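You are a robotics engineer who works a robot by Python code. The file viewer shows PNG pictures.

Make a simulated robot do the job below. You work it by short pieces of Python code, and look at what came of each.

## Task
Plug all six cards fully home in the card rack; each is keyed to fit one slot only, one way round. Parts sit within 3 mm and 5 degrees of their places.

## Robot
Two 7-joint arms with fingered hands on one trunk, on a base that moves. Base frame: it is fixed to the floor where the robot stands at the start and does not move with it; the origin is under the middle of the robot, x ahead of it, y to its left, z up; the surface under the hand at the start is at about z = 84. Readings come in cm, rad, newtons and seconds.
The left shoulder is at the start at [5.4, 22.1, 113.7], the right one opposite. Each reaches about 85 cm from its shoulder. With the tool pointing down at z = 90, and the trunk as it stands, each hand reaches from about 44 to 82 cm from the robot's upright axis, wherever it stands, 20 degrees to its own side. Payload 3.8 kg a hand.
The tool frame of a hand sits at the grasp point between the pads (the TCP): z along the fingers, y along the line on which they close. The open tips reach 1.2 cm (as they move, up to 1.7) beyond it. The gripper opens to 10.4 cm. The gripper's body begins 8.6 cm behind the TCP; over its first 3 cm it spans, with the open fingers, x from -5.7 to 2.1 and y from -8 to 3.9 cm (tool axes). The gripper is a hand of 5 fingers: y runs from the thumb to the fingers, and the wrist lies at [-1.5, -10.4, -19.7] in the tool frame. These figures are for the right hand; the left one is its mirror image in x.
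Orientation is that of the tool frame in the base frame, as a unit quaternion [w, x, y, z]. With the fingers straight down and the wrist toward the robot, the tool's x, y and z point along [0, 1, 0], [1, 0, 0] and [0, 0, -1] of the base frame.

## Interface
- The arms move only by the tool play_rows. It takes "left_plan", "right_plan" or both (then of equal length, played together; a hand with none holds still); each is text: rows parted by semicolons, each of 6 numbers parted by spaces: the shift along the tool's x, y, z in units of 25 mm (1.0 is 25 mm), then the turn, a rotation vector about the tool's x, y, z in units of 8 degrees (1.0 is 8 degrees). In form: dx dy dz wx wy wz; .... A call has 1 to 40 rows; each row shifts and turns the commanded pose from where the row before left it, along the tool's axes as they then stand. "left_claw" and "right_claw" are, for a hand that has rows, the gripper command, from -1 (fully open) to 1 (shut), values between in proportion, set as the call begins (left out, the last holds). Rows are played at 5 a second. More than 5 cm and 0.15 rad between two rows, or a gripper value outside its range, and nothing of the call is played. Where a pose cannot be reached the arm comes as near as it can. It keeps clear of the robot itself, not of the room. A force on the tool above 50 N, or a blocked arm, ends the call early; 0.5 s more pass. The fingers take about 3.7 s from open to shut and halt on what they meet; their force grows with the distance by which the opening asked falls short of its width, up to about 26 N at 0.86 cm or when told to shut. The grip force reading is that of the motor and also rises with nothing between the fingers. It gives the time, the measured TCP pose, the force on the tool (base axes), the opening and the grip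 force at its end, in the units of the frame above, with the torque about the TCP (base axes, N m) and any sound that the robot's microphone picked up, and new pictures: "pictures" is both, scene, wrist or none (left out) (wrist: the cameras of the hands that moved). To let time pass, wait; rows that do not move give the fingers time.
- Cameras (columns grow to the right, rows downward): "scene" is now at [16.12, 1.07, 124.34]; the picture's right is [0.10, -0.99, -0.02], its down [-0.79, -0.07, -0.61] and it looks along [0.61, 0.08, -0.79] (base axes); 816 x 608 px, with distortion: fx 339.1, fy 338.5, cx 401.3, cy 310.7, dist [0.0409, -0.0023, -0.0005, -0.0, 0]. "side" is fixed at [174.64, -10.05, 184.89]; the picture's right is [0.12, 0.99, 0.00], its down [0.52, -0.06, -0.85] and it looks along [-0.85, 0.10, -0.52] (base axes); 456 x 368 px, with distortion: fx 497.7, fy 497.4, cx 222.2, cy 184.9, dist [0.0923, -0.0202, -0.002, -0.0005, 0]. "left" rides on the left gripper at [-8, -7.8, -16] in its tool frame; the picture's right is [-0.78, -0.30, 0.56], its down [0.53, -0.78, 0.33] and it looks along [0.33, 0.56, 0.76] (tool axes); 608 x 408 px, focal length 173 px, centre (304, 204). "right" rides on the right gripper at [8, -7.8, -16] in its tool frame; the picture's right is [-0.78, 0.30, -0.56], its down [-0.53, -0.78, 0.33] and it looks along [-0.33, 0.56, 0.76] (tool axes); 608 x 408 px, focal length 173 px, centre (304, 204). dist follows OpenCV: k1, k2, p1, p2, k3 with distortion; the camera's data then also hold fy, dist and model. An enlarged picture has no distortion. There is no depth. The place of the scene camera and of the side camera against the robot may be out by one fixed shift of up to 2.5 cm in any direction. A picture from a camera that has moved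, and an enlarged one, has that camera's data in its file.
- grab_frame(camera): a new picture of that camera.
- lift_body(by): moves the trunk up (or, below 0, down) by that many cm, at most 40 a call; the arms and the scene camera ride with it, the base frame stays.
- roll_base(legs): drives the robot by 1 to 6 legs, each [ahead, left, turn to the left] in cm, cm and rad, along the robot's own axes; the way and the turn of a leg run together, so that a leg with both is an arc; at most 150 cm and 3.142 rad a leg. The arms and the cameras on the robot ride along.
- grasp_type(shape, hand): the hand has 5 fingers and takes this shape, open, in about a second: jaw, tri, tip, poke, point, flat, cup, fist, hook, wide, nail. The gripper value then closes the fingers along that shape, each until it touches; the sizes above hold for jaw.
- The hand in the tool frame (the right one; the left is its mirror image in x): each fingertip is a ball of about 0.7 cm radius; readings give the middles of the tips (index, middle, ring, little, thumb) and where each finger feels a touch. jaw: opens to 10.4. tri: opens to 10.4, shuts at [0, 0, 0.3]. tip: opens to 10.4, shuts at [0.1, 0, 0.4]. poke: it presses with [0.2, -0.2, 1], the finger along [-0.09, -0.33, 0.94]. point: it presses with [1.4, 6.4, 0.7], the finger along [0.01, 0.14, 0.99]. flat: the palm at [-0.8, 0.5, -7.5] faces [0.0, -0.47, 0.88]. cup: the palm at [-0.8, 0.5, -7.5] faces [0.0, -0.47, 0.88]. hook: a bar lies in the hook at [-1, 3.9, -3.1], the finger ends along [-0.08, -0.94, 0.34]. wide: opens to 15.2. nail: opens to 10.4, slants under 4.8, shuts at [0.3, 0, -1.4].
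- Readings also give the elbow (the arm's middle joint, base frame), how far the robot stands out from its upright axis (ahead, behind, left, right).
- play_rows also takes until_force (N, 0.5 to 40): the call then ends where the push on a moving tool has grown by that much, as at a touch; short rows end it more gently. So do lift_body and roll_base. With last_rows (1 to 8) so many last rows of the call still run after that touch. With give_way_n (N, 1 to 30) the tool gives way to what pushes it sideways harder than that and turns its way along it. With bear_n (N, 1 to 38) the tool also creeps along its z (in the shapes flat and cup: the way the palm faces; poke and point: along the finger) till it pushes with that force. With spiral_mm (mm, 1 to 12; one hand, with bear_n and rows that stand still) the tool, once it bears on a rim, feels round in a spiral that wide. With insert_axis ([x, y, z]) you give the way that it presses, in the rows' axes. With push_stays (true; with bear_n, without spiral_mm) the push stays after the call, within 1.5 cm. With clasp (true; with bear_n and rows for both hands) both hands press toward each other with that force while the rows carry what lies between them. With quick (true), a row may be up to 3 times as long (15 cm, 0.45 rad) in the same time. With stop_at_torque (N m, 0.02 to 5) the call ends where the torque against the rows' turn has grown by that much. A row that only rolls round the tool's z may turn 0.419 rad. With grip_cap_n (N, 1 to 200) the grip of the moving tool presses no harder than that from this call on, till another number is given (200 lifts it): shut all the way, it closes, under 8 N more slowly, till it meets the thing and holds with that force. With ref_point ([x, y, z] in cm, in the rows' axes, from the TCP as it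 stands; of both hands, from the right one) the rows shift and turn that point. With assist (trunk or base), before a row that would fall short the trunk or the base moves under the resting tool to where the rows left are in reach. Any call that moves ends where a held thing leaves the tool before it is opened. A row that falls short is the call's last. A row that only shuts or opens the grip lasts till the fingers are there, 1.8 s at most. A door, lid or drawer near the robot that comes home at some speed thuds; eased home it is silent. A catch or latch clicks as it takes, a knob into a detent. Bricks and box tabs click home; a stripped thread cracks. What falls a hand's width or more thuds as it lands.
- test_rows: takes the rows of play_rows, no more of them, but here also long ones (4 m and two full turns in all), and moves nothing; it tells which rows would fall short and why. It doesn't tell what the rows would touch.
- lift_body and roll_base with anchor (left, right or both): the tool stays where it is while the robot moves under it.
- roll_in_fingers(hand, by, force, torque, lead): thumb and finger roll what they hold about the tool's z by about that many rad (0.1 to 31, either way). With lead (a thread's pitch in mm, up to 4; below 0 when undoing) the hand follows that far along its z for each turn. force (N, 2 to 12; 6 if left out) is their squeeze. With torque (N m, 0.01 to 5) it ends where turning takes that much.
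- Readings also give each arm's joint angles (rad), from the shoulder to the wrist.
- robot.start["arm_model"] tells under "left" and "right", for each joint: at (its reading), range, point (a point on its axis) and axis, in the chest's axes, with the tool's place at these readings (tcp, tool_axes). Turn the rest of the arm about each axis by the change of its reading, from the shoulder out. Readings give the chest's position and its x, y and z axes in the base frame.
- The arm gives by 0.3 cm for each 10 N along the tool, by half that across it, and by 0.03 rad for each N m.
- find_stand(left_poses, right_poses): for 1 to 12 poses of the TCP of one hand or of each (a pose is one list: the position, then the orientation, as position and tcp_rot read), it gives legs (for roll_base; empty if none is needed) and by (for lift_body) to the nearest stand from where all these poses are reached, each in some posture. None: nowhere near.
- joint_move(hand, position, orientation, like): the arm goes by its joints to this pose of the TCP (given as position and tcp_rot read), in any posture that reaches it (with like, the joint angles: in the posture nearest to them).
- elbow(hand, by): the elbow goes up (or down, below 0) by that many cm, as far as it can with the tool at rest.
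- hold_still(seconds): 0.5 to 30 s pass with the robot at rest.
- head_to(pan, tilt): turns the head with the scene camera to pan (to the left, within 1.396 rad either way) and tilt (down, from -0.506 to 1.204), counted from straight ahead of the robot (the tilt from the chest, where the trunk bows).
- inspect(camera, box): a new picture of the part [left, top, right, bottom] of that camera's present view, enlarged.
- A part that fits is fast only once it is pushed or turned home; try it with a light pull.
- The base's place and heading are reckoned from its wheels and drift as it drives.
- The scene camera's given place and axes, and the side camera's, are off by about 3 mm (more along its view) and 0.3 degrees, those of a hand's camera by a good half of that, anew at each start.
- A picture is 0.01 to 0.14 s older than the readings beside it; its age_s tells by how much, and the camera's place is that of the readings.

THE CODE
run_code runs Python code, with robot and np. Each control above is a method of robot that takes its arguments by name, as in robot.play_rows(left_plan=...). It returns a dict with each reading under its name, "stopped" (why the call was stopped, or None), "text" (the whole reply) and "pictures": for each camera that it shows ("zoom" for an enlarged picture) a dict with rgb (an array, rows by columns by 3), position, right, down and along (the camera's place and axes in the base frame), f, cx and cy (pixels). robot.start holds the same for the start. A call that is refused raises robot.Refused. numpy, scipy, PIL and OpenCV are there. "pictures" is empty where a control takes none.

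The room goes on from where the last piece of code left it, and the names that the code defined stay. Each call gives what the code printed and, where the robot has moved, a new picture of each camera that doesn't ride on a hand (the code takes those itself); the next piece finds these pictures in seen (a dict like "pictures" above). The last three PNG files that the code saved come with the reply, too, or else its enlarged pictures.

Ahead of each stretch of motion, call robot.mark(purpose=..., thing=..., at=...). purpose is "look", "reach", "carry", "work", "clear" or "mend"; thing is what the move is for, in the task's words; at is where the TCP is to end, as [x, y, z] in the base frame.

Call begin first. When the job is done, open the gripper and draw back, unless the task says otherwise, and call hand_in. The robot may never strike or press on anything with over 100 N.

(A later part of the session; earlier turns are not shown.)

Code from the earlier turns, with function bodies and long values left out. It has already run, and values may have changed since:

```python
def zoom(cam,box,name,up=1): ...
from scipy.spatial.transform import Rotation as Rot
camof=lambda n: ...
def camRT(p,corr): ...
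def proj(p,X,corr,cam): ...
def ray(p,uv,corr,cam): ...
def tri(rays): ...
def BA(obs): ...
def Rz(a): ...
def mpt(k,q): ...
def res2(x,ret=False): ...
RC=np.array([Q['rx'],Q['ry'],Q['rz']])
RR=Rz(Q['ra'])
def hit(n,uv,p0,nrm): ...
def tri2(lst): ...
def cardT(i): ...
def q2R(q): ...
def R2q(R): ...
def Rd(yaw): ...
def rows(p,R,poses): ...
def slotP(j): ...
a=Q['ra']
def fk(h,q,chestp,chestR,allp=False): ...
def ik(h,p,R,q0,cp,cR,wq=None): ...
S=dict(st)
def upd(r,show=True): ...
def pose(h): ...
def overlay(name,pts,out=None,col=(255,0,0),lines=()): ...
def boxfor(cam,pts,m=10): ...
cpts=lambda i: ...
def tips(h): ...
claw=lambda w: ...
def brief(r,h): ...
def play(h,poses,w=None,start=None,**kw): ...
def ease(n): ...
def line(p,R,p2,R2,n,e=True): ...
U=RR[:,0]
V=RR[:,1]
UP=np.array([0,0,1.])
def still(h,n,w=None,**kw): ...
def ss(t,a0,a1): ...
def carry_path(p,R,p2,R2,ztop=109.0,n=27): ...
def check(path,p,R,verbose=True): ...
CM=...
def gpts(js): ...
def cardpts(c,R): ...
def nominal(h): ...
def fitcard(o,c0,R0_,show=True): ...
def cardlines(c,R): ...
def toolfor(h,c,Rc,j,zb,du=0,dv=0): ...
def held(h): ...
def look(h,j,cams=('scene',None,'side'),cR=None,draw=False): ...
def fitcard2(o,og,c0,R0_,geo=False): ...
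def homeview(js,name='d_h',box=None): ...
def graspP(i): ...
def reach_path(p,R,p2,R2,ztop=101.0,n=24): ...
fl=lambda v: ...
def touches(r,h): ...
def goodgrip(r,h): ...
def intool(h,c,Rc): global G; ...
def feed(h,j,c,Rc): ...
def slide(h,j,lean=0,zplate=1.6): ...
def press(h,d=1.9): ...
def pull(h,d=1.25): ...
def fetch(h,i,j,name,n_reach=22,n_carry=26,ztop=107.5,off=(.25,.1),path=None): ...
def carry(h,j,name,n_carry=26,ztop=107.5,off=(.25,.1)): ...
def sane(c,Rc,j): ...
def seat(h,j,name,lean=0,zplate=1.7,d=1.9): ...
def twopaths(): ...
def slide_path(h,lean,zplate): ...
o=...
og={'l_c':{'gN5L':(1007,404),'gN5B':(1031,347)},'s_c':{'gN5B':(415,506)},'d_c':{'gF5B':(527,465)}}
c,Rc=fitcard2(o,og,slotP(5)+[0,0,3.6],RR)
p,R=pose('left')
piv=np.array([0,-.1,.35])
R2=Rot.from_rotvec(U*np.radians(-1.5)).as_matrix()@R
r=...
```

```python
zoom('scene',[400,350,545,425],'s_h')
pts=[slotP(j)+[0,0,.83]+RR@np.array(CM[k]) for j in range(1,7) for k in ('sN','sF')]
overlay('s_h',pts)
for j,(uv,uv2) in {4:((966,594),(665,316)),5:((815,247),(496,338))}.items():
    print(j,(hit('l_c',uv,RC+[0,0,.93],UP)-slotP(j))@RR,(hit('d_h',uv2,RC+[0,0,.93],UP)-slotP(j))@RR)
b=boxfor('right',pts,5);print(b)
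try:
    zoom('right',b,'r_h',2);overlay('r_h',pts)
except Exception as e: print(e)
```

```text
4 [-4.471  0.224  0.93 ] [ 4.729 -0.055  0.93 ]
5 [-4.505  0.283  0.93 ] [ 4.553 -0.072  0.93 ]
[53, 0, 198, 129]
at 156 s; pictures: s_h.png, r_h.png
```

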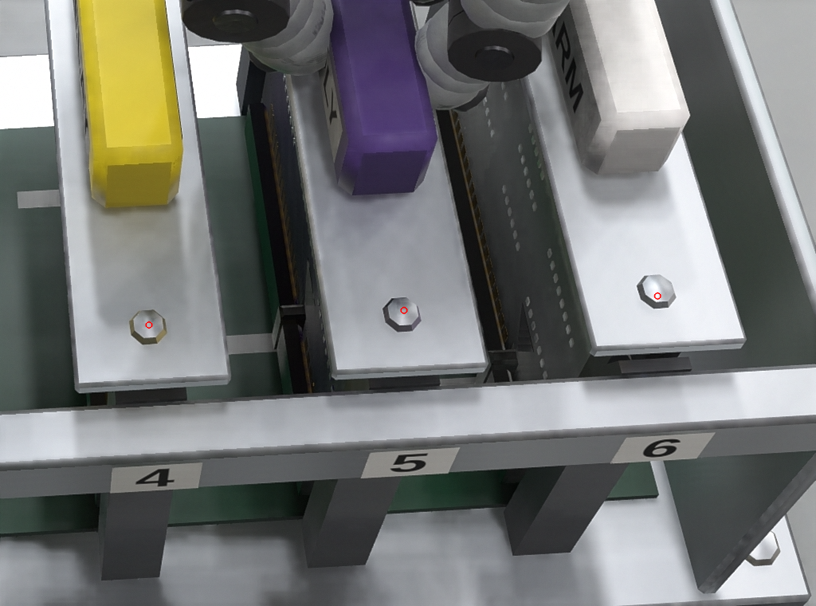

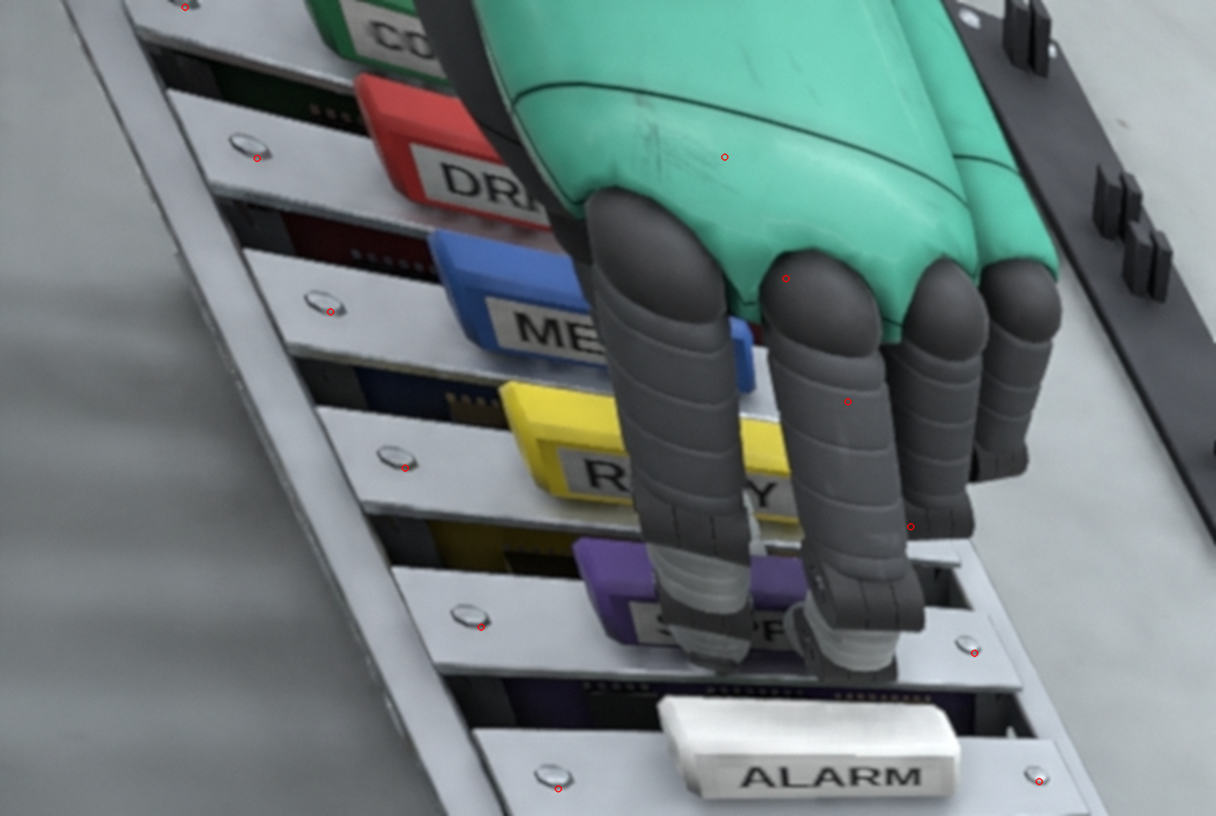

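```python
restL=np.array([43,31,106.])
def outpath():
    p,R=pose('left');n=21;w=Rot.from_matrix(R.T@Rd(np.radians(-45))).as_rotvec()
    return [(np.r_[(p+.4*V*ss(t,0,.15)+(restL-p-.4*V)*ss(t,.15,1))[:2],p[2]+(restL[2]-p[2])*ss(t,0,.33)],R@Rot.from_rotvec(w*ss(t,.17,1)).as_matrix()) for t in np.arange(1,n+1)/n]
check(outpath(),*pose('left'),verbose=False)
t=robot.test_rows(left_plan=rows(*pose('left'),outpath()));print(t['text'])
if t['text'].startswith('every row'):
    robot.mark(purpose='clear',thing='SUPPLY card',at=fl(restL))
    r=still('left',1,1.6)
    if not touches(r,'left'):
        r=play('left',outpath(),w=10.4)
        zoom('scene',[245,280,560,465],'s_h');overlay('s_h',pts)
        homeview([1,2,3,4,5,6])
        zoom('right',boxfor('right',pts,8),'r_h',2);overlay('r_h',pts)
```

```text
every row is in reach
left fingertips at the last pose, as now bent (base frame): [[42.9, 29.4, 105.5], [44.5, 30.9, 105.6], [44.5, 32.9, 112.5], [45.3, 33.8, 113.0], [42.1, 31.8, 105.8]]
t 157.8 stop None | p [33.63 -2.85 96.25] rack [ 0.209 -5.976  2.798] | F [0.5, -0.1, 0.4] T [0.01, 0.01, 0.0] | w 1.74 grip 0.1
    left_mean force: [-0.6, -0.03, -0.77]
    left_fingertips: [[-0.89, 1.64, 0.4], [0.9, 1.43, 0.39], [2.44, -0.58, -5.88], [3.61, -0.75, -6.51], [0.0, -1.57, 0.42]]
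    left_joint angles: [0.976, 0.665, -0.848, 2.342, 1.267, -1.292, 0.005]
    left joints allow a turn about the tool's z of: [3.316, -2.443]
t 162.4 stop None | p [ 43.13  30.9  105.87] rack [14.899 25.859 12.418] | F [-0.7, 0.0, -0.1] T [-0.03, 0.01, 0.03] | w 9.89 grip 0.1
    left_fingertips: [[-0.86, 5.76, 0.28], [0.87, 5.86, 0.41], [2.5, -0.62, -5.61], [3.61, -0.87, -6.19], [0.06, -5.82, 0.13]]
    left_joint angles: [0.534, 1.388, 0.07, 2.037, 1.791, -1.426, -0.25]
    left joints allow a turn about the tool's z of: [2.618, -3.316]
at 162 s; pictures: scene, side, s_h.png, d_h.png, r_h.png
```

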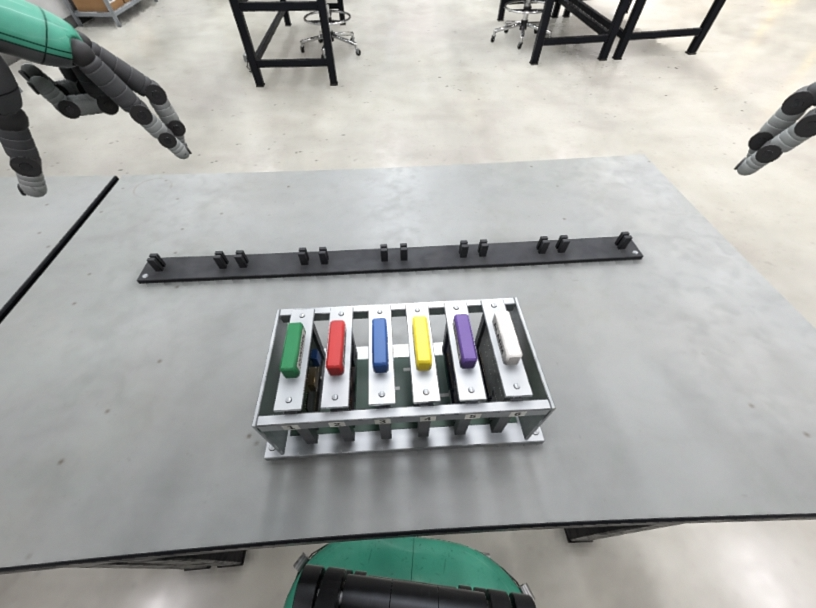

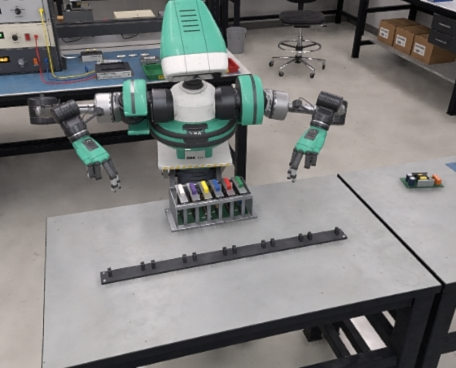

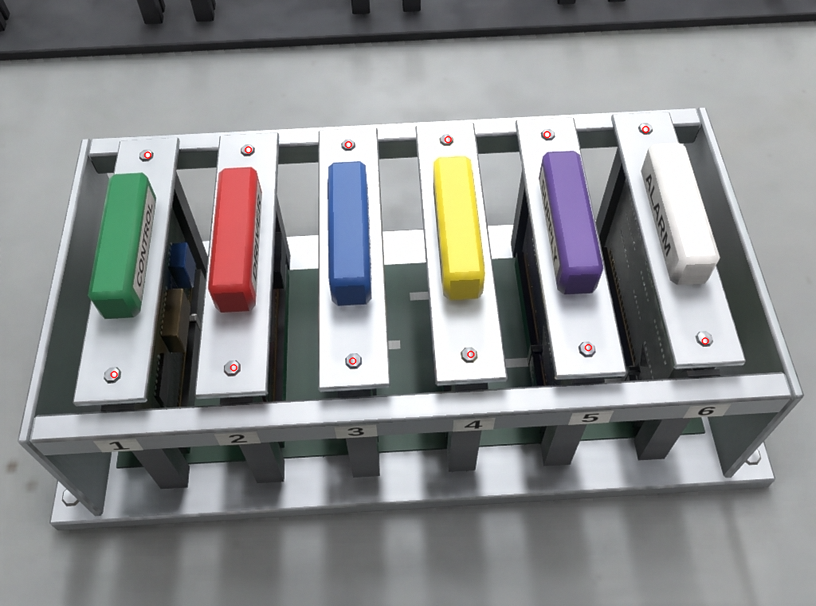

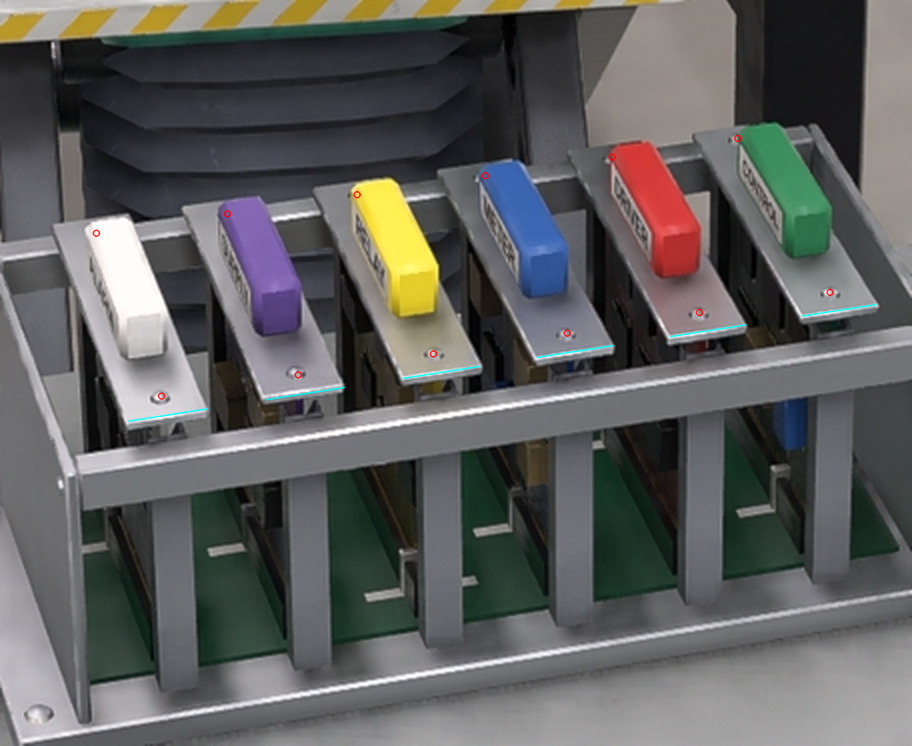

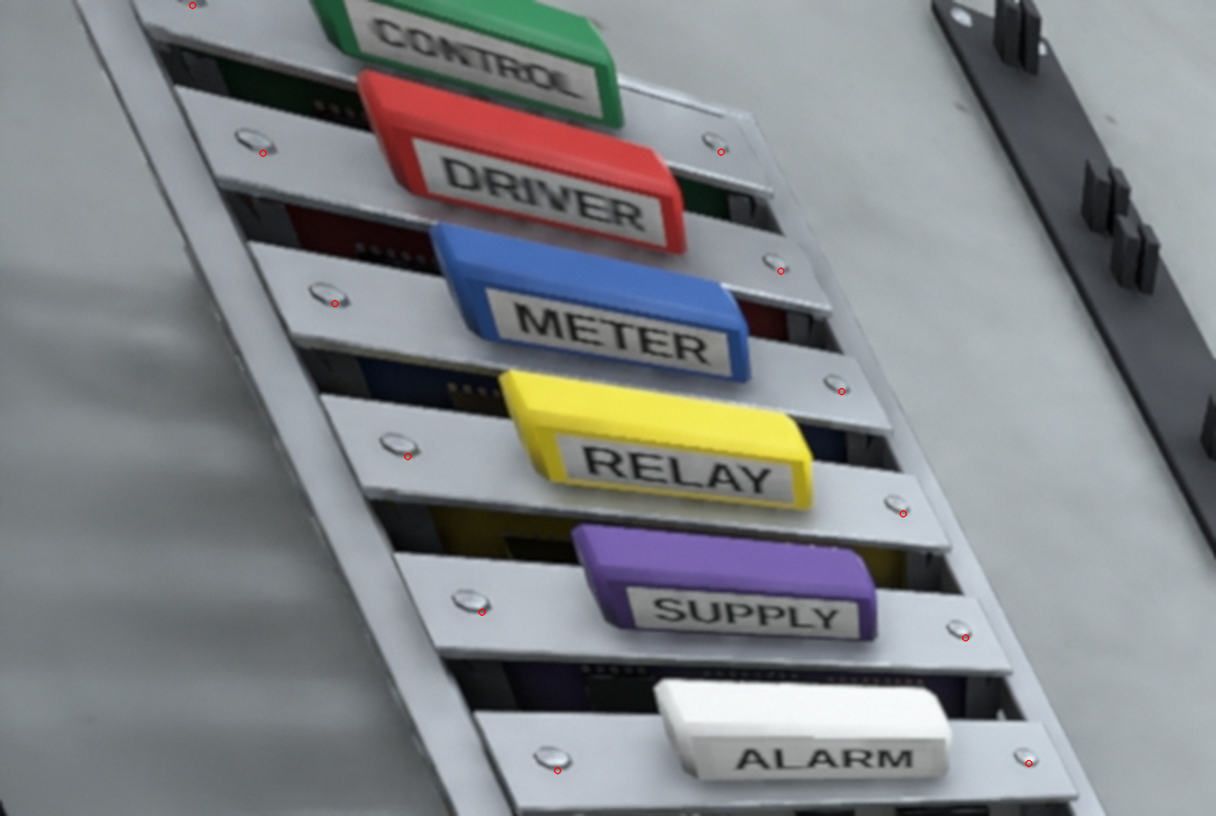

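Request:
hand_in()

```text
Handed in.
```

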